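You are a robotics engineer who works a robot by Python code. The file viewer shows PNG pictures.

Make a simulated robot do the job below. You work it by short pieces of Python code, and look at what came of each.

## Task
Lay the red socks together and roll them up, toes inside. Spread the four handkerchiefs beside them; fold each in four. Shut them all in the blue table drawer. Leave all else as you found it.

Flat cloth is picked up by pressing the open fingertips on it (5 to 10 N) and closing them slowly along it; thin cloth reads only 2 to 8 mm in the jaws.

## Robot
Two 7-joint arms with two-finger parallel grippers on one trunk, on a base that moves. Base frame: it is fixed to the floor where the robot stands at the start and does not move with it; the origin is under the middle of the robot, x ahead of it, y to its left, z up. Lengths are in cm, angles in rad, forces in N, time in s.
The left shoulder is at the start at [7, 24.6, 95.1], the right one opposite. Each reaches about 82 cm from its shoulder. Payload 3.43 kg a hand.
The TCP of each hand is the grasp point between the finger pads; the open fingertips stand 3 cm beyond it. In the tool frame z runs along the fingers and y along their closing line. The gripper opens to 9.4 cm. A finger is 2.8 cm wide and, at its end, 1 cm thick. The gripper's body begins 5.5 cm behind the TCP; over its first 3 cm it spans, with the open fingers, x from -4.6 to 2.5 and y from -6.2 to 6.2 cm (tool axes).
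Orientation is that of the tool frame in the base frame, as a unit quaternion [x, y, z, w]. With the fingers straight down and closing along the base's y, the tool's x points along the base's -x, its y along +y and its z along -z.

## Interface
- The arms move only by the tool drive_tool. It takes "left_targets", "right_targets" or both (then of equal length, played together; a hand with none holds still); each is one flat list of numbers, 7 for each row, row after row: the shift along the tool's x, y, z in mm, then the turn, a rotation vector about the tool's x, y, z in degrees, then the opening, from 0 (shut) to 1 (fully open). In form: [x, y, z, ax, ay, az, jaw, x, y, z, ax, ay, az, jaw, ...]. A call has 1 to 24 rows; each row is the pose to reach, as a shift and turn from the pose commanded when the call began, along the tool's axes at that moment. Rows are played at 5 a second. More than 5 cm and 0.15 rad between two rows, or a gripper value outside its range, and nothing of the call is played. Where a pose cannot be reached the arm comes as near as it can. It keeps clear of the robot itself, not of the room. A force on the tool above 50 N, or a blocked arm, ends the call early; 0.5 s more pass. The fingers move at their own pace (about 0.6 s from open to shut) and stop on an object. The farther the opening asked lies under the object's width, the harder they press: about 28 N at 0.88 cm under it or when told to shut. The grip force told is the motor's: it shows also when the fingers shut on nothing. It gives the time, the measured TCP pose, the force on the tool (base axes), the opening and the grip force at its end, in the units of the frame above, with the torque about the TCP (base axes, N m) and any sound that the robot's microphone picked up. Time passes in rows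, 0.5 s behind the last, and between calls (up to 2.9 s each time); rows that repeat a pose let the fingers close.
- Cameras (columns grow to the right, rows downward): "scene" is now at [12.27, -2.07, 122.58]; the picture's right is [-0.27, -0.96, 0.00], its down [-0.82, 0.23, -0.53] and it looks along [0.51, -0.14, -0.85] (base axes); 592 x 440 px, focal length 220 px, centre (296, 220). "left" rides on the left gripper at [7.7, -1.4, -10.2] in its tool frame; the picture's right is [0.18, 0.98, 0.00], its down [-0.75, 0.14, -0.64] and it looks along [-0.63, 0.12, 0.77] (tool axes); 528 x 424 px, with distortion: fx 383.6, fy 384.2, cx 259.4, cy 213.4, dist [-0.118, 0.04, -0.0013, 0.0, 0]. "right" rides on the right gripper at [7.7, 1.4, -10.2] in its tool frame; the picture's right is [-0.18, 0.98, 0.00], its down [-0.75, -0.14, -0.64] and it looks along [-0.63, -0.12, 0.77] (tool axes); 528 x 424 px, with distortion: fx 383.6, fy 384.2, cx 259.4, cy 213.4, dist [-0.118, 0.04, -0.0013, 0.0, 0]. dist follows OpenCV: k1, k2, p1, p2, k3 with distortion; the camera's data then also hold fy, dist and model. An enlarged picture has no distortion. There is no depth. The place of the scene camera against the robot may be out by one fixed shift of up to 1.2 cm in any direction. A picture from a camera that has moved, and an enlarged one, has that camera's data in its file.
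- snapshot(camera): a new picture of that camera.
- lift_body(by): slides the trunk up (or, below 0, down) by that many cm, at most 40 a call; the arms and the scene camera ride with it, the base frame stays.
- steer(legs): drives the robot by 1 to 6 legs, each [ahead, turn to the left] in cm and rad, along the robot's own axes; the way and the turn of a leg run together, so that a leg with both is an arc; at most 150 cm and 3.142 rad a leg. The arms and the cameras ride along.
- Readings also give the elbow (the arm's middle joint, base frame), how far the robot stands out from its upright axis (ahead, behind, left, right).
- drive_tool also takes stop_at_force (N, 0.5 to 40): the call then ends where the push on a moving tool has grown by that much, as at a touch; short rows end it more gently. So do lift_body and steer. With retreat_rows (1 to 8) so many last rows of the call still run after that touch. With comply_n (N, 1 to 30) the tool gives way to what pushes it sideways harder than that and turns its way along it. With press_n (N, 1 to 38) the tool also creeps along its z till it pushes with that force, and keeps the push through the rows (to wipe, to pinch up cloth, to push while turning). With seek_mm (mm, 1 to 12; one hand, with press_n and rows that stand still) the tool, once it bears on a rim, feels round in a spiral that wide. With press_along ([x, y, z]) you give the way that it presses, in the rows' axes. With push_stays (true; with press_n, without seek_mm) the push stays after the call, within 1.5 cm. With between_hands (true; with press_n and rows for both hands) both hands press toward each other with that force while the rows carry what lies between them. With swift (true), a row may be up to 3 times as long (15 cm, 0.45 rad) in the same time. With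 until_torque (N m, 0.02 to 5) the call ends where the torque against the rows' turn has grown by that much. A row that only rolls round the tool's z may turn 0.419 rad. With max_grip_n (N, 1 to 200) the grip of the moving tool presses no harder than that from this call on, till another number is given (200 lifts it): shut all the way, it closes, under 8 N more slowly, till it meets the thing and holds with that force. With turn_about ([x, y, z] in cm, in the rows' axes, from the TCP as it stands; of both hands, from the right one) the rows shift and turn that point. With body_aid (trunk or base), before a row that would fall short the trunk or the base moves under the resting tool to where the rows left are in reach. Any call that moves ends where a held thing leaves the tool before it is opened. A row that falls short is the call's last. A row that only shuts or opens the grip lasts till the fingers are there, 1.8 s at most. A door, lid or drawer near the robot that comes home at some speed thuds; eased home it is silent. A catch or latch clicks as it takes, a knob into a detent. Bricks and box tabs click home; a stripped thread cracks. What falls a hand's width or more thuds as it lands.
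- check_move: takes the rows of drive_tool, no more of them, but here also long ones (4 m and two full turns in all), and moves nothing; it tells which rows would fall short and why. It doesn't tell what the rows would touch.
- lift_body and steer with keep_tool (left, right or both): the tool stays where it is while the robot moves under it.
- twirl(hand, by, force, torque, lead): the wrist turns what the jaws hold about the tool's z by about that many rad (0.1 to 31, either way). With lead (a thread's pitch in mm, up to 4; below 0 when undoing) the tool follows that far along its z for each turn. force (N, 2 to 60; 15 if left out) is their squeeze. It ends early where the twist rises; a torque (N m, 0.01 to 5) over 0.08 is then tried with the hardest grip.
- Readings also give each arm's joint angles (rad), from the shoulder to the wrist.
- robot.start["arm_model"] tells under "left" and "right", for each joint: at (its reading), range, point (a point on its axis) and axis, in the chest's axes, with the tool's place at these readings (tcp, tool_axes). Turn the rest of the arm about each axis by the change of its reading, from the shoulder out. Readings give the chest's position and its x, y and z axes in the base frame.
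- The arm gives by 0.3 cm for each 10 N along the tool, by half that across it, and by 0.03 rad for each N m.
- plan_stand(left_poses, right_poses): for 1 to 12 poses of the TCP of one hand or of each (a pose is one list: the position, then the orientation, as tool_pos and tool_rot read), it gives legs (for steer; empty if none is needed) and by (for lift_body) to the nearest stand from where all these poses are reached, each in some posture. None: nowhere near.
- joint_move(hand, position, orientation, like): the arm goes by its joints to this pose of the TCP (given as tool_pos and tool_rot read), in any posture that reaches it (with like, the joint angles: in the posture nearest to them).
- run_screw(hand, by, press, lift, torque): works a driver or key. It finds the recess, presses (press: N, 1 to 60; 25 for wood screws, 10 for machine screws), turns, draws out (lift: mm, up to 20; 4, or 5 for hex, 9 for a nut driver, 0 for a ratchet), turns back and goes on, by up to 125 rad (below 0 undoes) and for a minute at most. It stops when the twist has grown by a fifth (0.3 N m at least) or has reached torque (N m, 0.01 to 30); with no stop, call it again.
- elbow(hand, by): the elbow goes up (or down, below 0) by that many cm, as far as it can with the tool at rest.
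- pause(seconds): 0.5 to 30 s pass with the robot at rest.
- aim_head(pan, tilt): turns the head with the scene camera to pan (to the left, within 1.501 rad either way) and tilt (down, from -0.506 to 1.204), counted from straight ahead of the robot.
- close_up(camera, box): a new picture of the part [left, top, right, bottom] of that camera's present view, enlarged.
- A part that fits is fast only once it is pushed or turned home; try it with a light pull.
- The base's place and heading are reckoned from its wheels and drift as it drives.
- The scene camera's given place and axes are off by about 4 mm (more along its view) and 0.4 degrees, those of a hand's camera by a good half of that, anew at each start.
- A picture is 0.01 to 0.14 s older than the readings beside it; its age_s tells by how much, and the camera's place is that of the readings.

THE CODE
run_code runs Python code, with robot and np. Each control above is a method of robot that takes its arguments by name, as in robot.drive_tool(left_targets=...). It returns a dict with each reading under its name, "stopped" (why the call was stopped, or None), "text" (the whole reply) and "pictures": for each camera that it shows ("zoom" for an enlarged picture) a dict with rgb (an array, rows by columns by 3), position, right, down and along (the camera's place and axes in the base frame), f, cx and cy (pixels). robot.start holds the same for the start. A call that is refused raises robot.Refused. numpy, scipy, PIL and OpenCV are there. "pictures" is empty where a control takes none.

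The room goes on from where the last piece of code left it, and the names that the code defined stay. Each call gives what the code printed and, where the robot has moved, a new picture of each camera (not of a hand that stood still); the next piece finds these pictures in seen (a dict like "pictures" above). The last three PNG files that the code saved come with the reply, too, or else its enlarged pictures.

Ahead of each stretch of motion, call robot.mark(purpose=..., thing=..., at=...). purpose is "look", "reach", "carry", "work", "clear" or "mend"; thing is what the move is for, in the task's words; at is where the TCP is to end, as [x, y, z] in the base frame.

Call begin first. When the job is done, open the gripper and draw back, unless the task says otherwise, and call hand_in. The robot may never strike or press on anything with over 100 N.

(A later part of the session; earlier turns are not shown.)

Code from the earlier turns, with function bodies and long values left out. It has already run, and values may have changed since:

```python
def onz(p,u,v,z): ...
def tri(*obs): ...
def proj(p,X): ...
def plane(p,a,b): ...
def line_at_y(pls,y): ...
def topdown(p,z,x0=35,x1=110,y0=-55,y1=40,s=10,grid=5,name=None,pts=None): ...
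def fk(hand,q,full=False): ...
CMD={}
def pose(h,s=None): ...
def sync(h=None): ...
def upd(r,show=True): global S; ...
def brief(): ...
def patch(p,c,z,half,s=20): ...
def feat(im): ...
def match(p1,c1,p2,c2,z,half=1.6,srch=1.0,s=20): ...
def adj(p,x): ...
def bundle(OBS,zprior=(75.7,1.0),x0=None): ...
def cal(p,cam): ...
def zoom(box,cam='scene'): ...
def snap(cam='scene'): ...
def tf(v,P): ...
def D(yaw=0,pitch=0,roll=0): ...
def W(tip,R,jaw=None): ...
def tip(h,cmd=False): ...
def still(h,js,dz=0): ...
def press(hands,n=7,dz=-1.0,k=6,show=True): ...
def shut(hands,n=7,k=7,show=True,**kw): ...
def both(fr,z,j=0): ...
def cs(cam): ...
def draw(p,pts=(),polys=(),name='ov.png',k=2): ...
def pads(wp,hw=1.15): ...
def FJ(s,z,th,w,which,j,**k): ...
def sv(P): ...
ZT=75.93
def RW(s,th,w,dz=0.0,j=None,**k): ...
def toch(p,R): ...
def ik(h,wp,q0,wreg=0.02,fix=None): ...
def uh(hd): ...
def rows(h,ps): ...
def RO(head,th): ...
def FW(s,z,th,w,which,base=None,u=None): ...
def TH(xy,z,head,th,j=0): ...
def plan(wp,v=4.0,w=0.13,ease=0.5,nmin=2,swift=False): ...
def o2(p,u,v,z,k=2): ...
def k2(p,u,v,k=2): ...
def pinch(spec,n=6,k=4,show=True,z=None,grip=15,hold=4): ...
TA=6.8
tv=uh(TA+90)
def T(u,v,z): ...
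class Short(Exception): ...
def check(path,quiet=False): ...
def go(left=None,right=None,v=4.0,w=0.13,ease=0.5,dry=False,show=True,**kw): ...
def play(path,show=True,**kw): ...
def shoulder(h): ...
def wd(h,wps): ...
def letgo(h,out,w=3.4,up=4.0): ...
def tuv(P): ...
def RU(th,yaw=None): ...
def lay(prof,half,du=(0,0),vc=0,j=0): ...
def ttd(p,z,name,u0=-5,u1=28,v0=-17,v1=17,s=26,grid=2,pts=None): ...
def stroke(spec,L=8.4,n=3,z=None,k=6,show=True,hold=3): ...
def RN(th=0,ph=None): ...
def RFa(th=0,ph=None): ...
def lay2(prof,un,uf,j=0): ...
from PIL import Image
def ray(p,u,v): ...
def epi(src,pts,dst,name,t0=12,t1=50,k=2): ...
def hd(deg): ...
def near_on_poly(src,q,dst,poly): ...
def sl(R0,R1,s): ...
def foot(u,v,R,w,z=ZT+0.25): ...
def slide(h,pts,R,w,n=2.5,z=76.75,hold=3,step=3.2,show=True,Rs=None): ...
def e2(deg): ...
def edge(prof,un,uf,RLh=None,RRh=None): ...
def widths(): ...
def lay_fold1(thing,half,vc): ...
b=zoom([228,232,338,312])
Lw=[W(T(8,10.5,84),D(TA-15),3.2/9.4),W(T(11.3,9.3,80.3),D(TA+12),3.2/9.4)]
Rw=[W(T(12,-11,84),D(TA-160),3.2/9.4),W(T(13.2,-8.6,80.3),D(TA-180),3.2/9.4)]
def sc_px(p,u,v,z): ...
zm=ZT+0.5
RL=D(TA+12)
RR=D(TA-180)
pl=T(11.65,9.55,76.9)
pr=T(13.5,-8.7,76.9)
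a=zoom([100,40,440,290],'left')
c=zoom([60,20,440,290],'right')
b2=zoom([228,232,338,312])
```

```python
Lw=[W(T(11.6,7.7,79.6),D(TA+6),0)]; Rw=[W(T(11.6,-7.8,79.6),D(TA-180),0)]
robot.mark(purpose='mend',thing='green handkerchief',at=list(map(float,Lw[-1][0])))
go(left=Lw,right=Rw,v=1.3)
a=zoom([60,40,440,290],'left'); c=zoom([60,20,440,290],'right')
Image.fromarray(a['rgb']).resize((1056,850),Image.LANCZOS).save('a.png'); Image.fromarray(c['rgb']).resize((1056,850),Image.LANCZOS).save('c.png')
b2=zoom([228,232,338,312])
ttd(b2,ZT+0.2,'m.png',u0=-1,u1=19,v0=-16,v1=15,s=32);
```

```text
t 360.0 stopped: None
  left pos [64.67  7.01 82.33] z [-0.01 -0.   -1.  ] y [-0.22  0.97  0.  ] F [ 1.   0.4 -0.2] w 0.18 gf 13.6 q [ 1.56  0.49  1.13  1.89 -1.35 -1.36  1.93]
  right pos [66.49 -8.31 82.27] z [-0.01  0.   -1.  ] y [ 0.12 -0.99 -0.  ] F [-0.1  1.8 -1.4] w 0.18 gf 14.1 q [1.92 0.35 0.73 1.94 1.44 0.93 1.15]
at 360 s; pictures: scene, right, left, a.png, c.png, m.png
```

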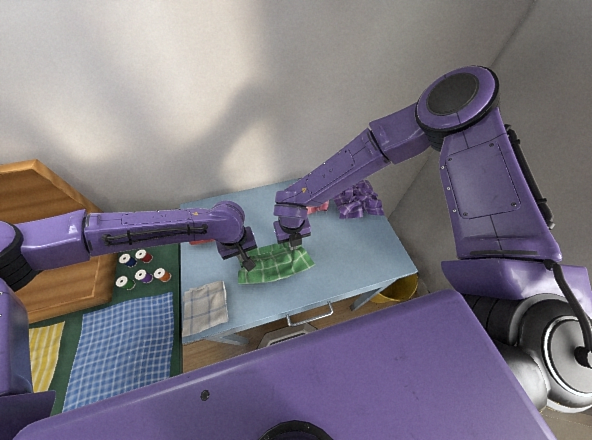

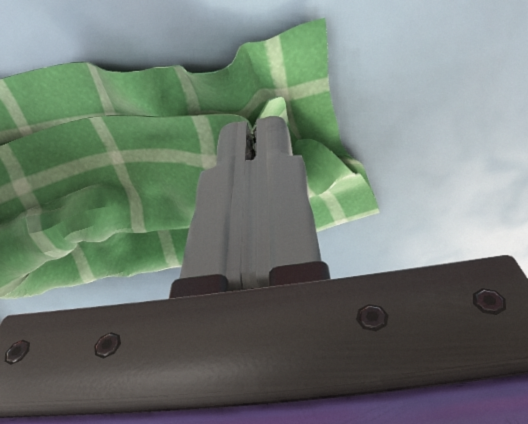

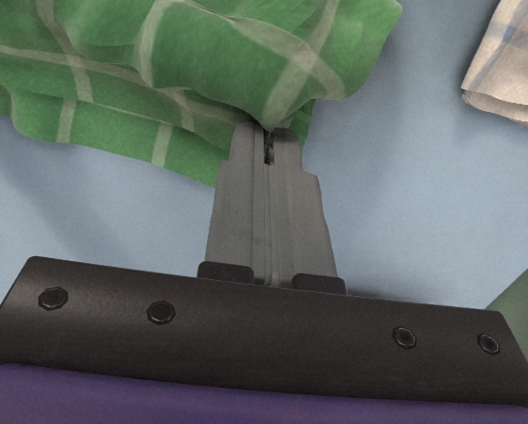

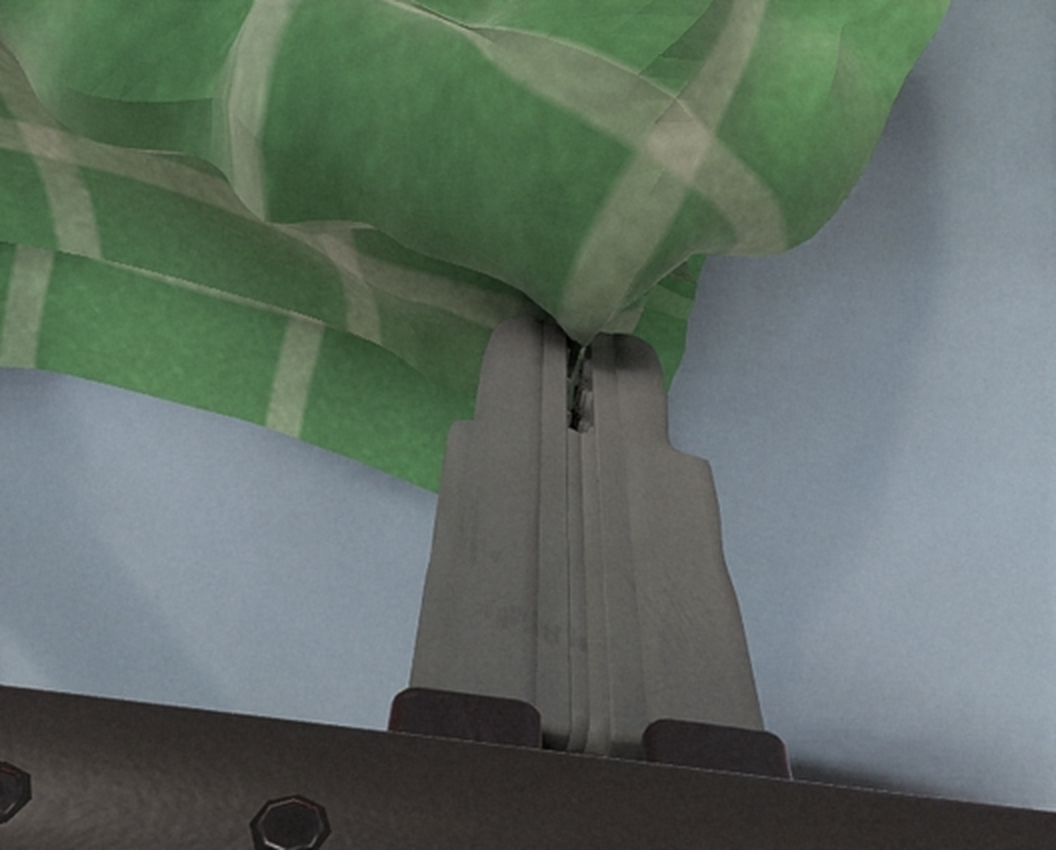

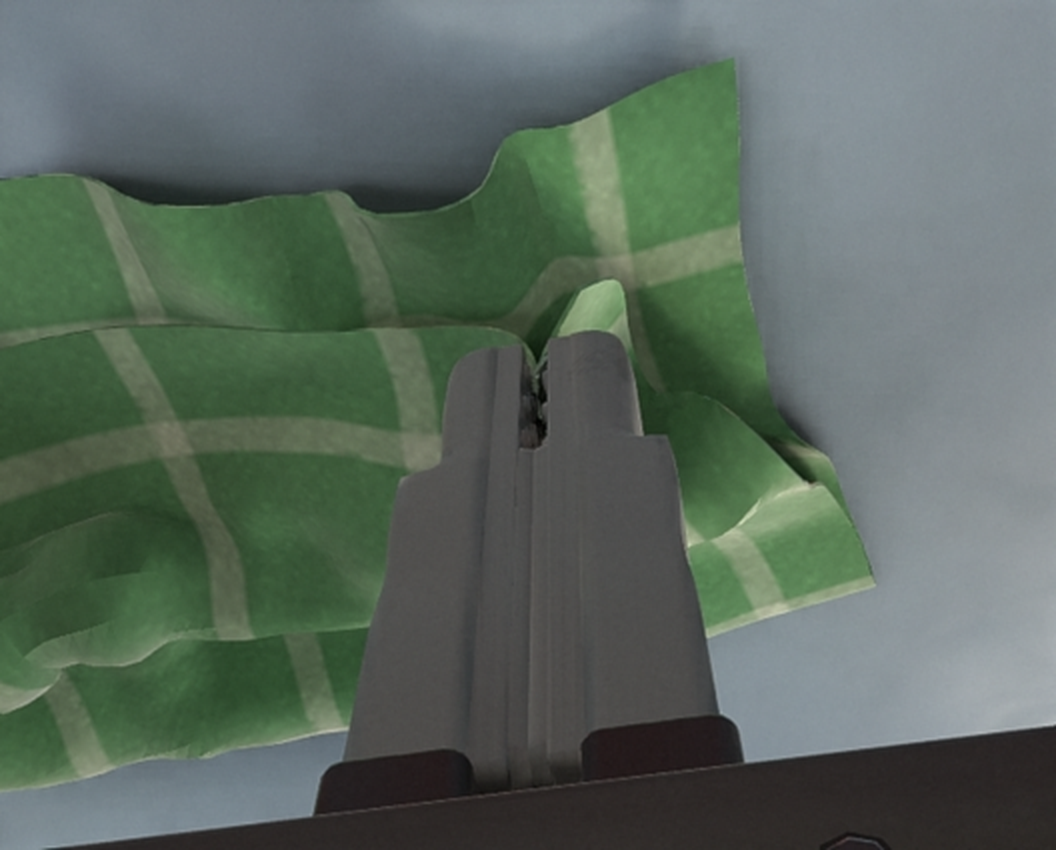

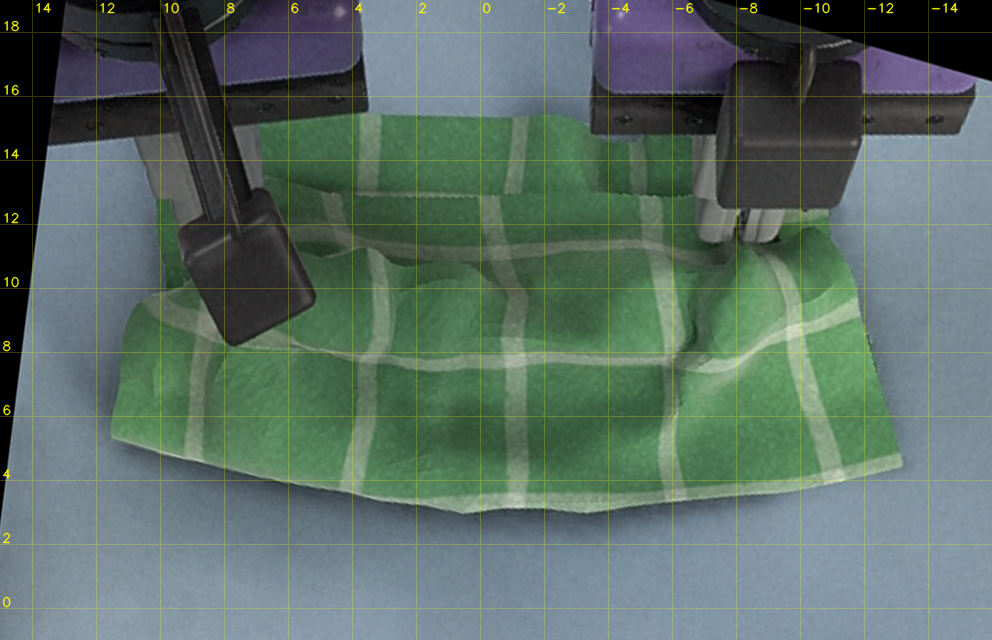

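```python
for q in [(735,58),(590,115),(335,192),(92,180)]: print('low',np.round(tuv(o2(c,*q,ZT+0.25)),2))
for q in [(285,433),(18,367),(438,492),(700,270),(672,395)]: print('low',np.round(tuv(o2(a,*q,ZT+0.2)),2))
RL=D(TA+2); RR=D(TA-178)
tl=T(13.8,7.15,76.6); tr=T(12.9,-8.55,76.6)
robot.mark(purpose='mend',thing='green handkerchief',at=list(map(float,tl+[0,0,2.7])))
go(left=[W(tl+[0,0,1.5],RL,0),W(tl,RL,0)],right=[W(tr+[0,0,1.5],RR,0),W(tr,RR,0)],v=[1.3,1.0])
a=zoom([60,40,440,290],'left'); c=zoom([60,20,440,290],'right')
Image.fromarray(a['rgb']).resize((1056,850),Image.LANCZOS).save('a.png'); Image.fromarray(c['rgb']).resize((1056,850),Image.LANCZOS).save('c.png')
b2=zoom([228,232,338,312])
ttd(b2,ZT+0.3,'m.png',u0=-1,u1=19,v0=-16,v1=15,s=32);
```

```text
low [ 15.32 -11.01  76.18]
low [14.94 -8.8  76.18]
low [14.56 -4.64 76.18]
low [15.44 -0.94 76.18]
low [15.69  3.54 76.13]
low [15.67 -1.27 76.13]
low [16.21  6.62 76.13]
low [10.4   9.86 76.13]
low [12.8  10.28 76.13]
t 361.6 stopped: None
  left pos [66.89  6.68 79.29] z [-0.01  0.   -1.  ] y [-0.16  0.99  0.  ] F [0.1 0.9 1.1] w 0.18 gf 14.1 q [ 1.49  0.43  1.12  1.75 -1.36 -1.31  1.78]
  right pos [67.83 -8.95 79.27] z [-0.01 -0.   -1.  ] y [ 0.14 -0.99 -0.  ] F [-0.1  1.2 -0.5] w 0.18 gf 15.2 q [1.84 0.33 0.7  1.85 1.42 0.89 1.1 ]
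at 362 s; pictures: scene, right, left, a.png, c.png, m.png
```

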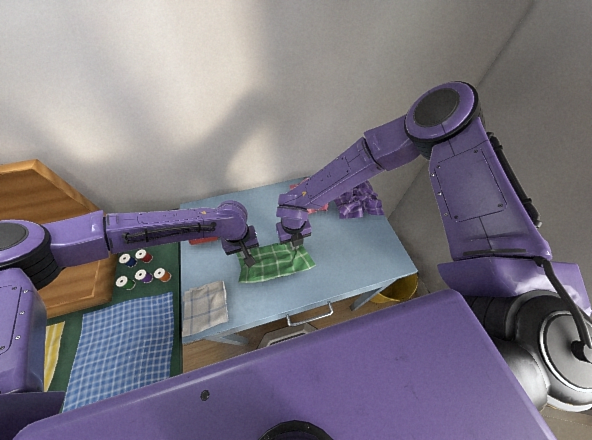

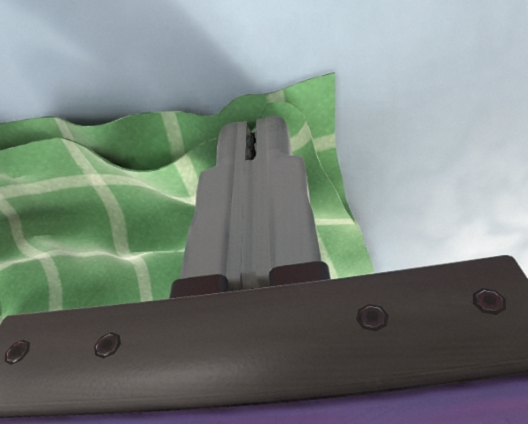

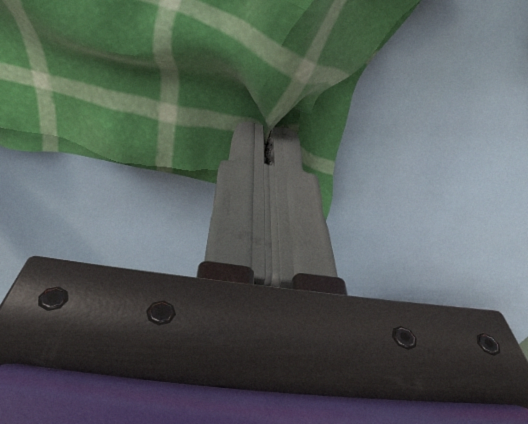

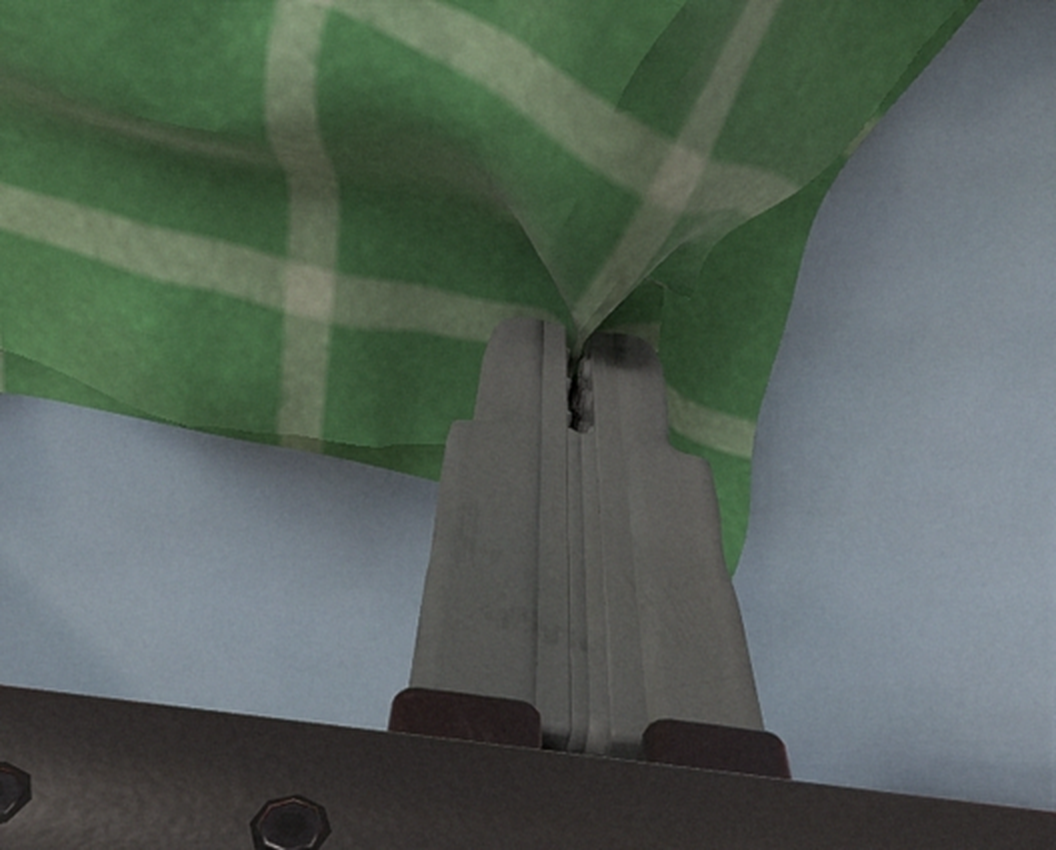

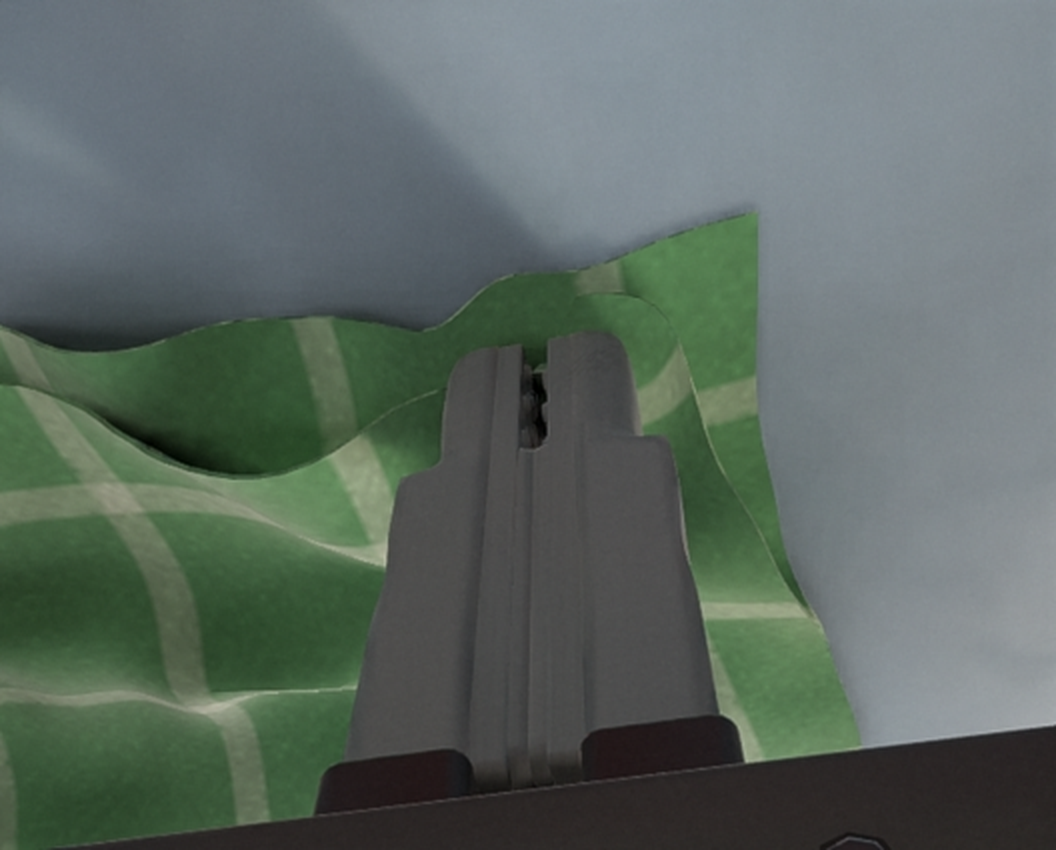

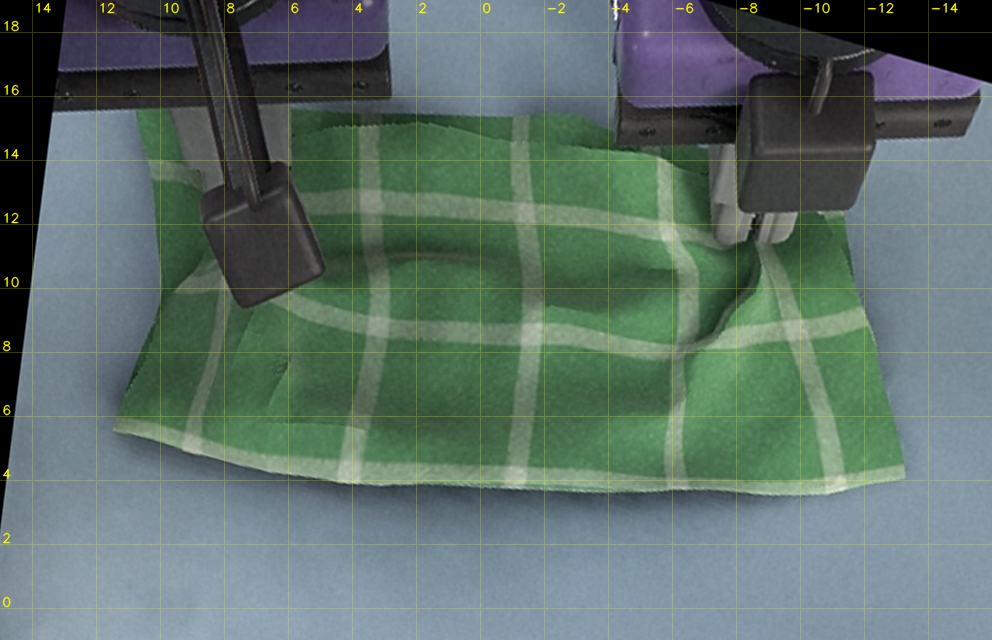

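```python
CMD['right']=(CMD['right'][0]-np.array([0,0,0.15]),CMD['right'][1])
Ll=letgo('left',tv,3.2,3.5); Rl=letgo('right',-tv,3.2,3.5)
Ll+=[W(T(8,15.5,85),D(TA,6),3.7/9.4)]
Rl+=[W(T(15,-12,84),D(TA-180,6),3.7/9.4)]
robot.mark(purpose='clear',thing='green handkerchief',at=list(map(float,Ll[-1][0])))
go(left=Ll,right=Rl,v=[0.6,0.6,2,3.5],w=0.15)
b=zoom([228,232,338,312])
ttd(b,ZT+0.5,'m.png',u0=-1,u1=19,v0=-16,v1=15,s=32);
c=zoom([0,0,400,290],'right');Image.fromarray(c['rgb']).resize((1056,850),Image.LANCZOS).save('c.png')
```

```text
t 364.0 stopped: None
  left pos [59.8  14.28 87.69] z [ 0.1   0.01 -0.99] y [-0.12  0.99 -0.  ] F [ 1.  -0.2 -0.1] w 3.77 gf 0.0 q [ 1.73  0.85  1.07  2.29 -1.46 -1.42  1.9 ]
  right pos [ 70.65 -12.03  86.76] z [-0.11 -0.01 -0.99] y [ 0.11 -0.99  0.  ] F [-0.6  1.1 -0.6] w 3.77 gf 0.1 q [2.   0.47 0.74 1.84 1.66 1.11 0.74]
at 364 s; pictures: scene, right, left, m.png, c.png
```

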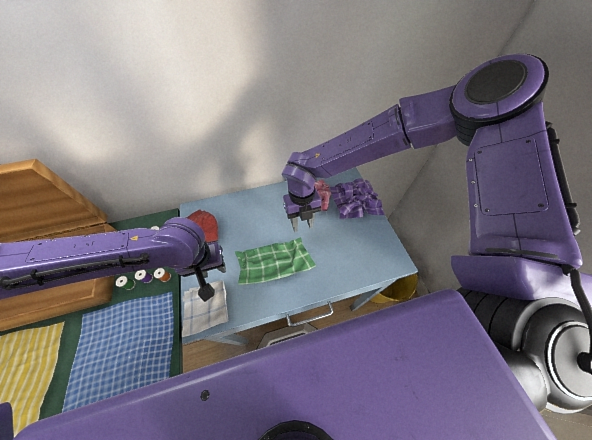

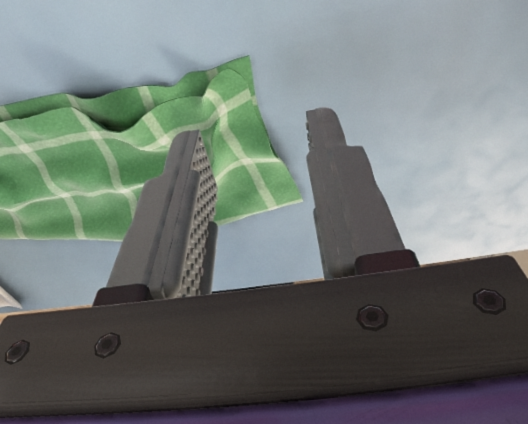

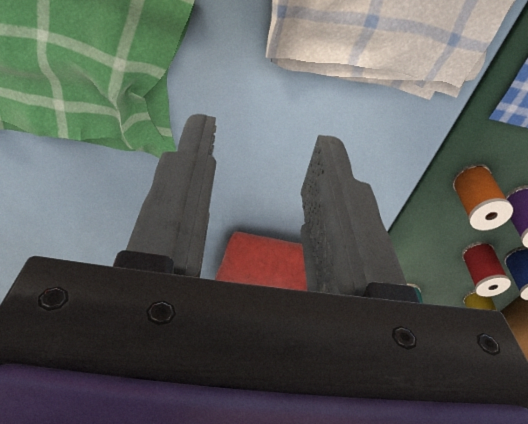

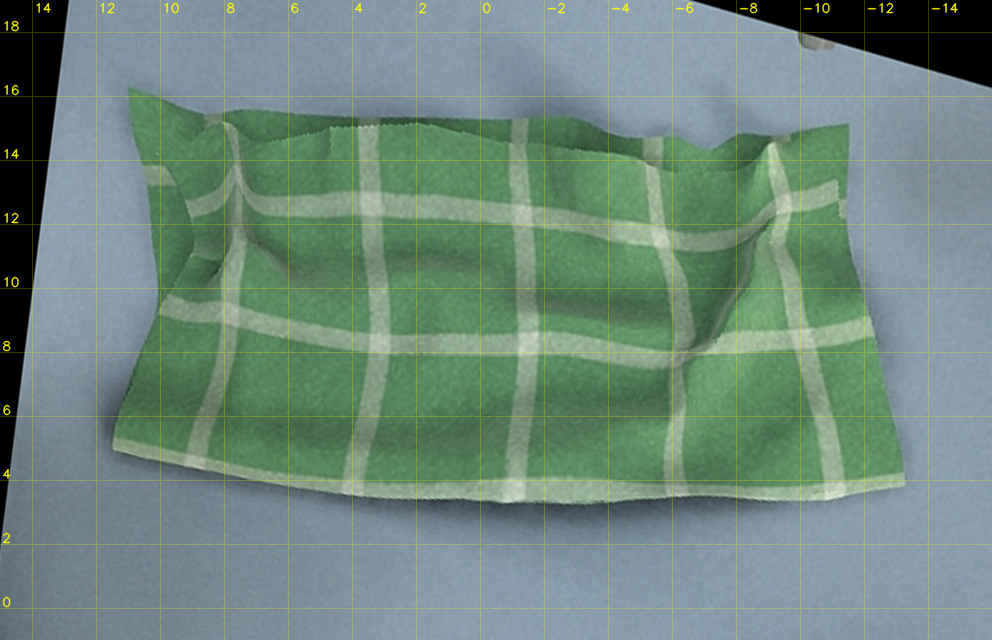

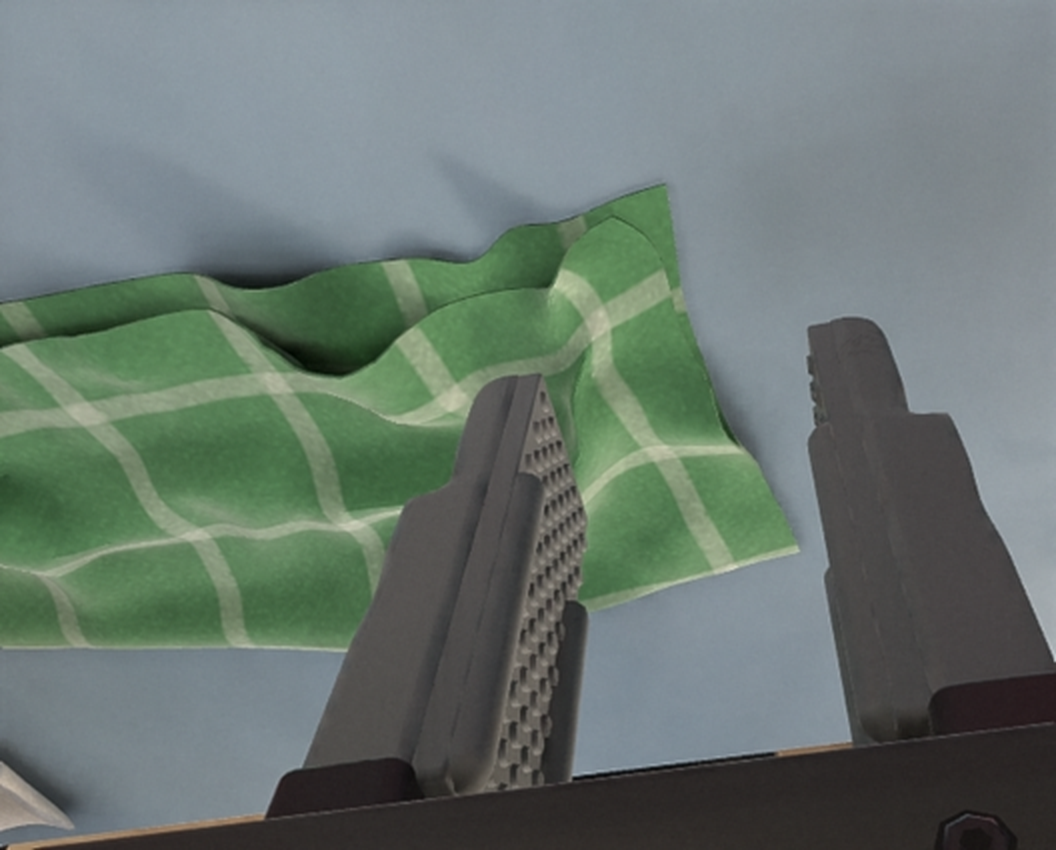

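```python
pn=T(4.65,-0.95,76.9); pf=T(14.0,-1.1,78.6)
Lw=[W(T(5,5,82.5),D(TA,10),3.7/9.4),W(pn+[0,0,2],RN(),3.7/9.4),W(pn,RN(),3.7/9.4)]
Rw=[W(T(14.5,-5,82),D(TA-180,10),3.7/9.4),W(pf+[0,0,1.2],RFa(),3.7/9.4),W(pf,RFa(),3.7/9.4)]
robot.mark(purpose='reach',thing='green handkerchief',at=list(map(float,Lw[-1][0])))
go(left=Lw,right=Rw,v=[4,3,1.5],w=0.15,show=False)
pinch({'left':(pn,RN(),3.7,(0,0))},n=8,k=5,z=ZT+0.6)
c=zoom([130,40,400,240],'right'); a=zoom([60,40,460,280],'left')
Image.fromarray(a['rgb']).resize((1056,850),Image.LANCZOS).save('a.png')
draw(c,polys=foot(14.0,-1.1,RFa(),3.7),name='ov.png')
```

```text
t 370.1 stopped: None
  left pos [58.21 -2.5  79.26] z [ 0.2   0.02 -0.98] y [-0.12  0.99 -0.  ] F [-0.1  0.1  8. ] w 0.3 gf 14.7 q [ 1.48  0.16  1.06  1.95 -1.67 -1.42  2.38]
  right pos [68.67 -1.3  81.35] z [-0.21 -0.03 -0.98] y [ 0.11 -0.99  0.  ] F [-0.4  0.7 -0.4] w 3.77 gf 0.1 q [1.75 0.14 0.85 1.52 1.75 1.16 0.76]
at 370 s; pictures: scene, right, left, a.png, ov.png
```

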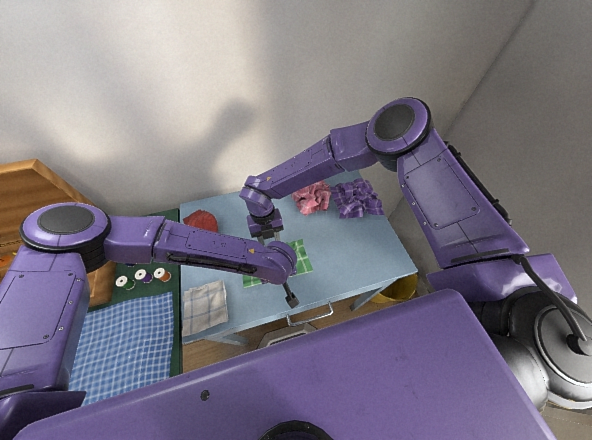

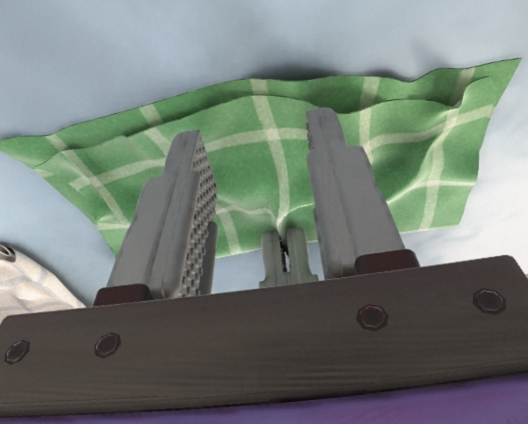

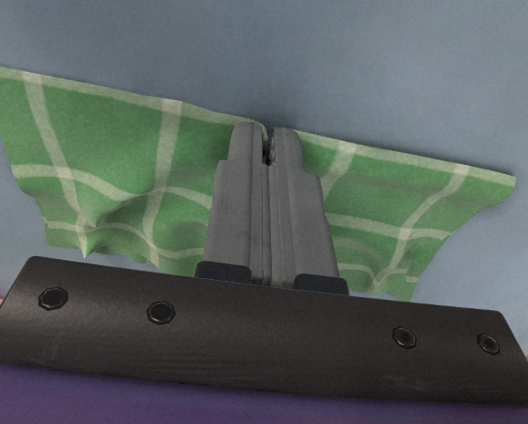

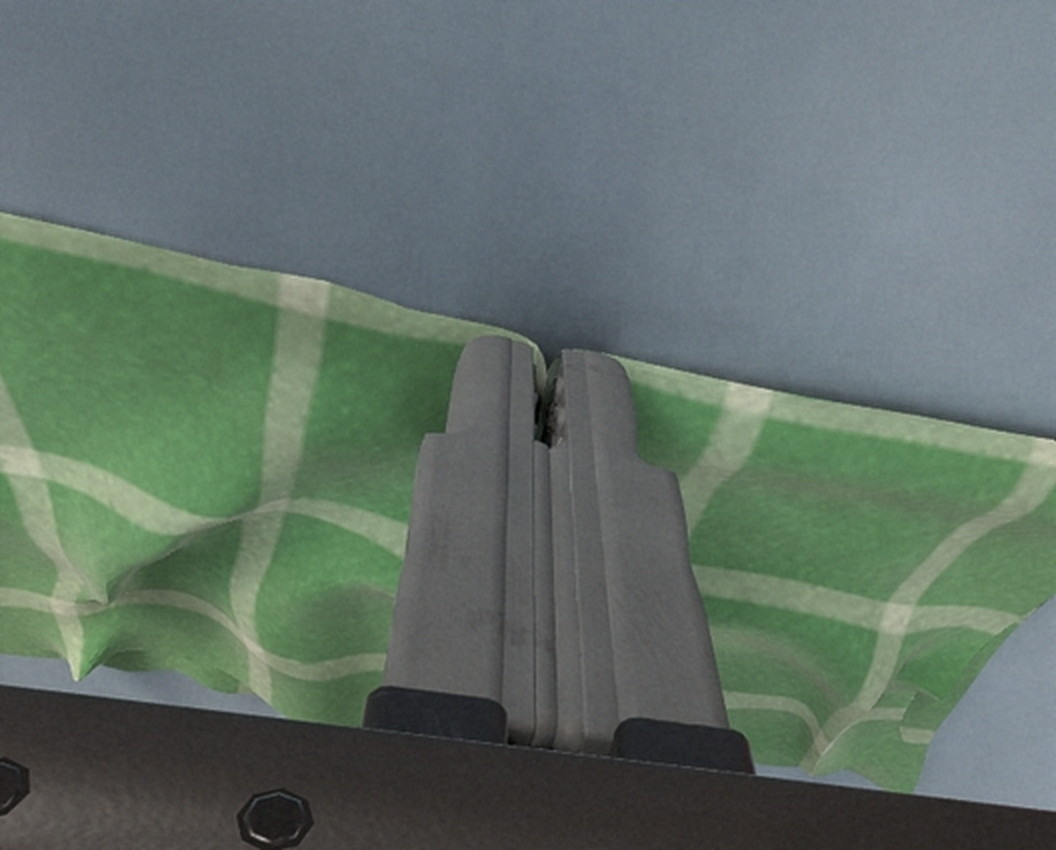

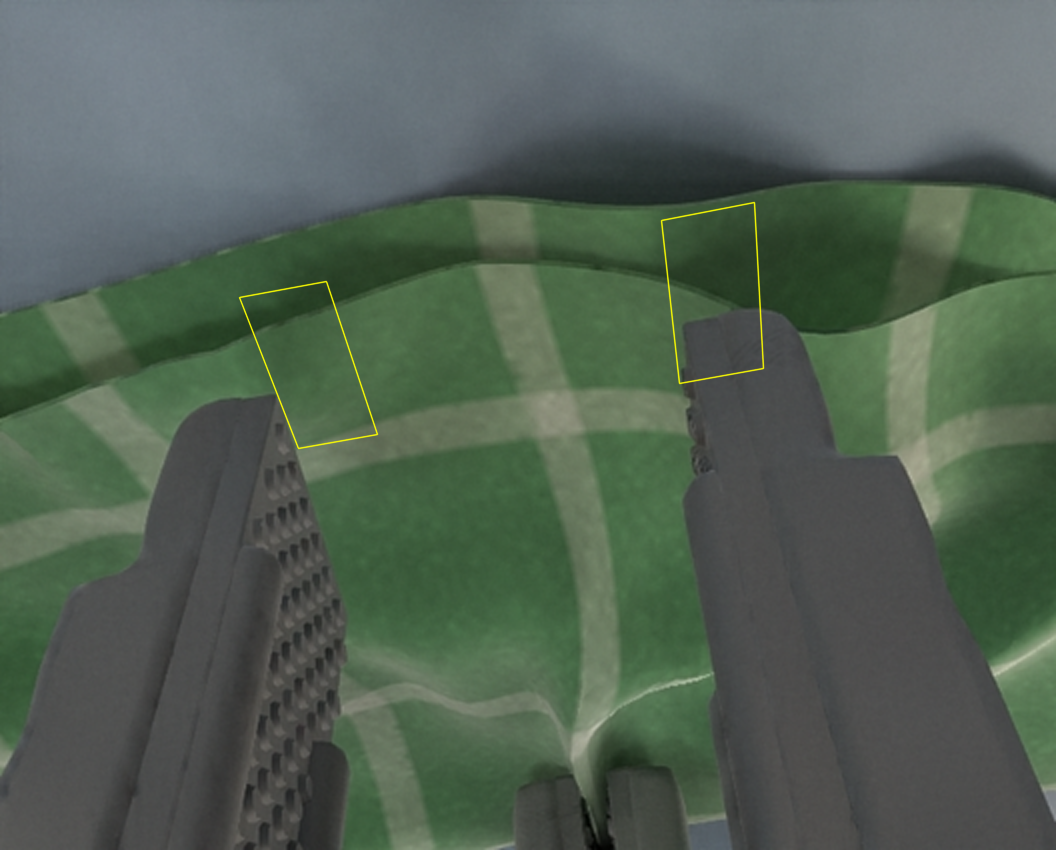

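```python
pf=T(14.35,-1.1,76.9)
robot.mark(purpose='reach',thing='green handkerchief',at=list(map(float,pf+[0,0,2.5])))
go(right=[W(pf,RFa(),3.7/9.4)],v=1.5,show=False)
pinch({'right':(pf,RFa(),3.7,(0,0))},n=9,k=6,z=ZT+0.6)
c=zoom([110,30,430,260],'right')
Image.fromarray(c['rgb']).resize((1056,850),Image.LANCZOS).save('c.png')
c2=zoom([210,90,300,170],'right')
Image.fromarray(np.clip((c2['rgb']/255.)**0.7*255,0,255).astype(np.uint8)).resize((792,638),Image.LANCZOS).save('c2.png')
```

```text
t 375.3 stopped: None
  left pos [58.18 -2.52 79.26] z [ 0.2   0.02 -0.98] y [-0.12  0.99 -0.  ] F [1.  0.3 7.7] w 0.3 gf 15.2 q [ 1.48  0.16  1.06  1.96 -1.68 -1.42  2.38]
  right pos [68.93 -1.22 79.2 ] z [-0.21 -0.02 -0.98] y [ 0.12 -0.99 -0.  ] F [0.1 0.7 9.3] w 0.37 gf 15.6 q [1.69 0.13 0.84 1.47 1.74 1.14 0.75]
at 375 s; pictures: scene, right, c.png, c2.png
```

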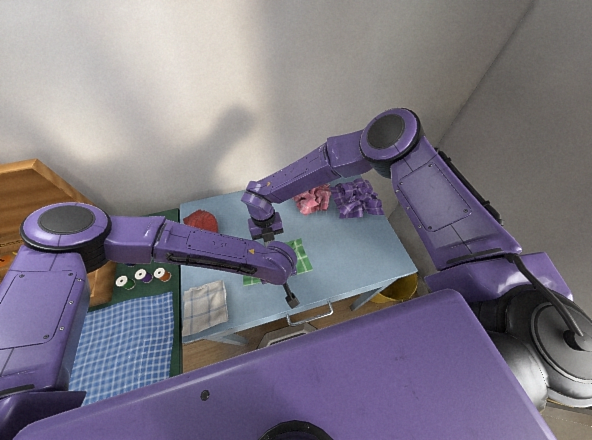

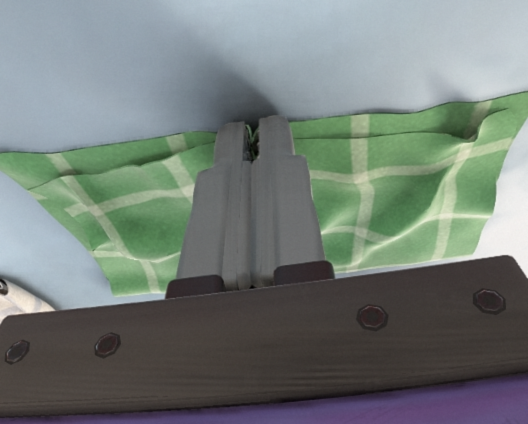

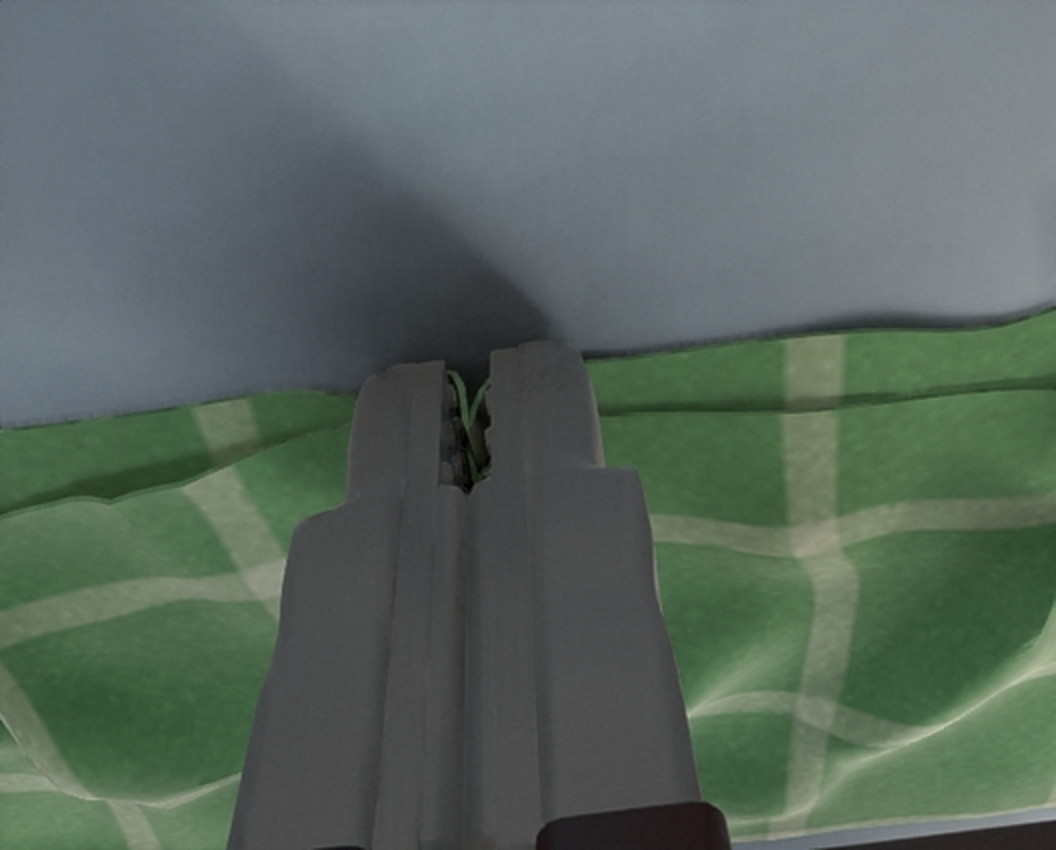

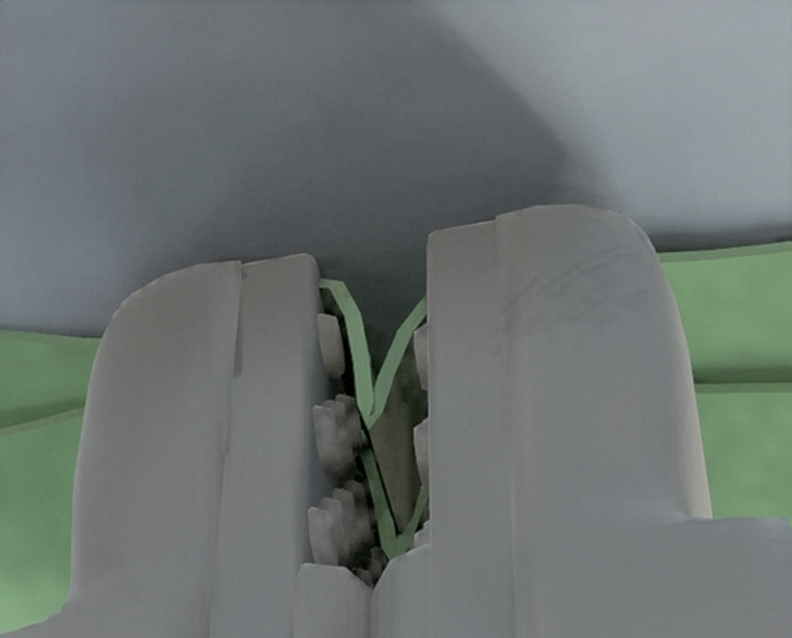

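```python
print([np.round(tuv(o2(c,*q,ZT+0.2))[1]+1.1,2) for q in [(220,403),(815,337)]])
robot.mark(purpose='work',thing='green handkerchief',at=list(map(float,T(4.65,-6.5,91.8))))
go(**lay2([(-1.0,79.3),(-1.0,85.5),(-2.5,88.6),(-6.5,89.0)],4.65,14.35),v=[2,3,3,3])
c=zoom([150,0,370,170],'right'); a=zoom([150,0,370,170],'left')
for p,n in ((c,'c.png'),(a,'a.png')):
    Image.fromarray(p['rgb']).resize((792,638),Image.LANCZOS).save(n)
```

```text
[np.float64(3.34), np.float64(-3.77)]
t 377.5 stopped: None
  left pos [58.67 -7.93 91.62] z [ 0.21  0.02 -0.98] y [-0.12  0.99 -0.  ] F [ 1.4 -0.7 -0.9] w 0.3 gf 14.8 q [ 1.72  0.05  1.28  1.96 -1.28 -1.58  2.42]
  right pos [69.71 -6.67 91.58] z [-0.21 -0.03 -0.98] y [ 0.12 -0.99  0.  ] F [-1.7  0.8 -0.9] w 0.37 gf 14.9 q [2.   0.36 0.87 1.74 1.78 1.32 0.64]
at 379 s; pictures: scene, right, left, c.png, a.png
```

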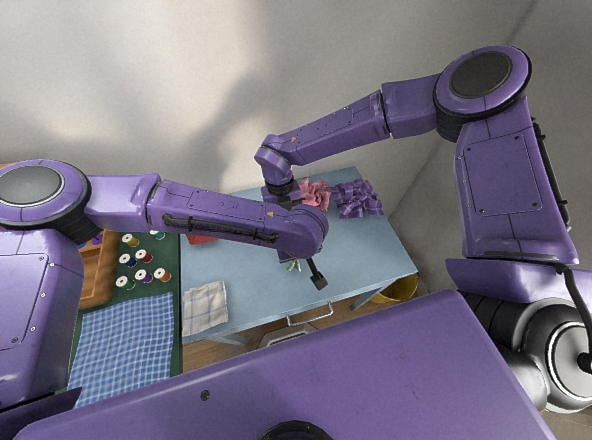

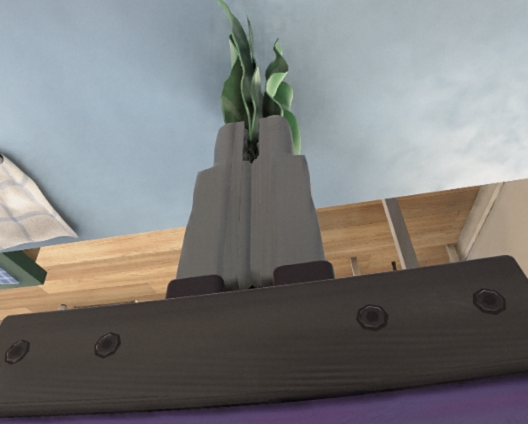

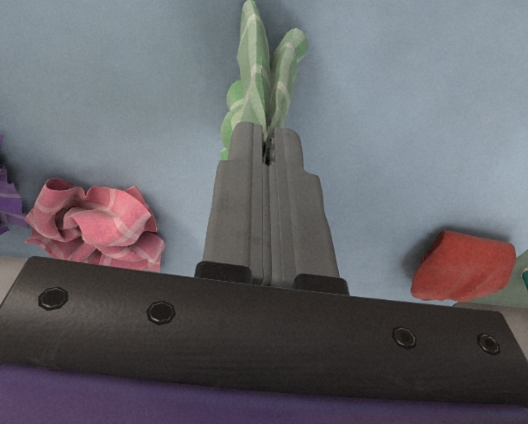

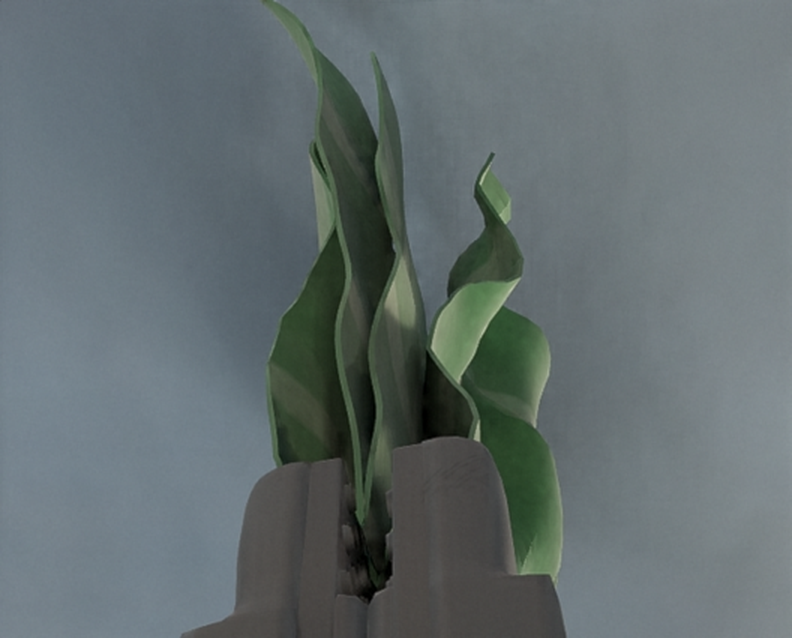

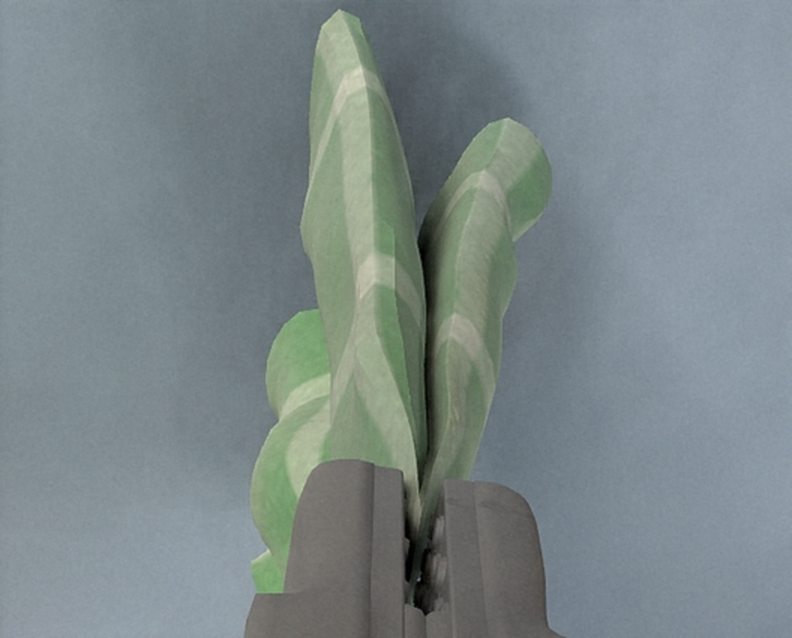

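```python
prof=[(-5.2,87.2,7),(-1.2,85,13),(3.2,81.2,16),(6.4,78.2,18),(7.8,77.1,18)]
robot.mark(purpose='work',thing='green handkerchief',at=list(map(float,T(4.65,8.7,79.9))))
go(**lay2(prof,4.65,14.35),v=[2.5,3,3,2.5,1.5])
c=zoom([180,20,528,280],'right'); a=zoom([0,20,350,280],'left')
for p,n in ((c,'c.png'),(a,'a.png')):
    Image.fromarray(p['rgb']).resize((792,638),Image.LANCZOS).save(n)
```

```text
t 381.0 stopped: None
  left pos [56.92  7.14 79.62] z [ 0.25 -0.27 -0.93] y [-0.11  0.94 -0.31] F [-0.1 -1.2  2.9] w 0.33 gf 16.4 q [ 1.42  0.77  1.    2.28 -2.16 -1.04  2.14]
  right pos [67.89  8.34 79.54] z [-0.18 -0.33 -0.93] y [ 0.11 -0.94  0.31] F [-0.8  1.4  0.9] w 0.37 gf 15.9 q [ 1.52 -0.36  0.85  0.88  1.59  1.66  0.64]
at 381 s; pictures: scene, right, left, c.png, a.png
```

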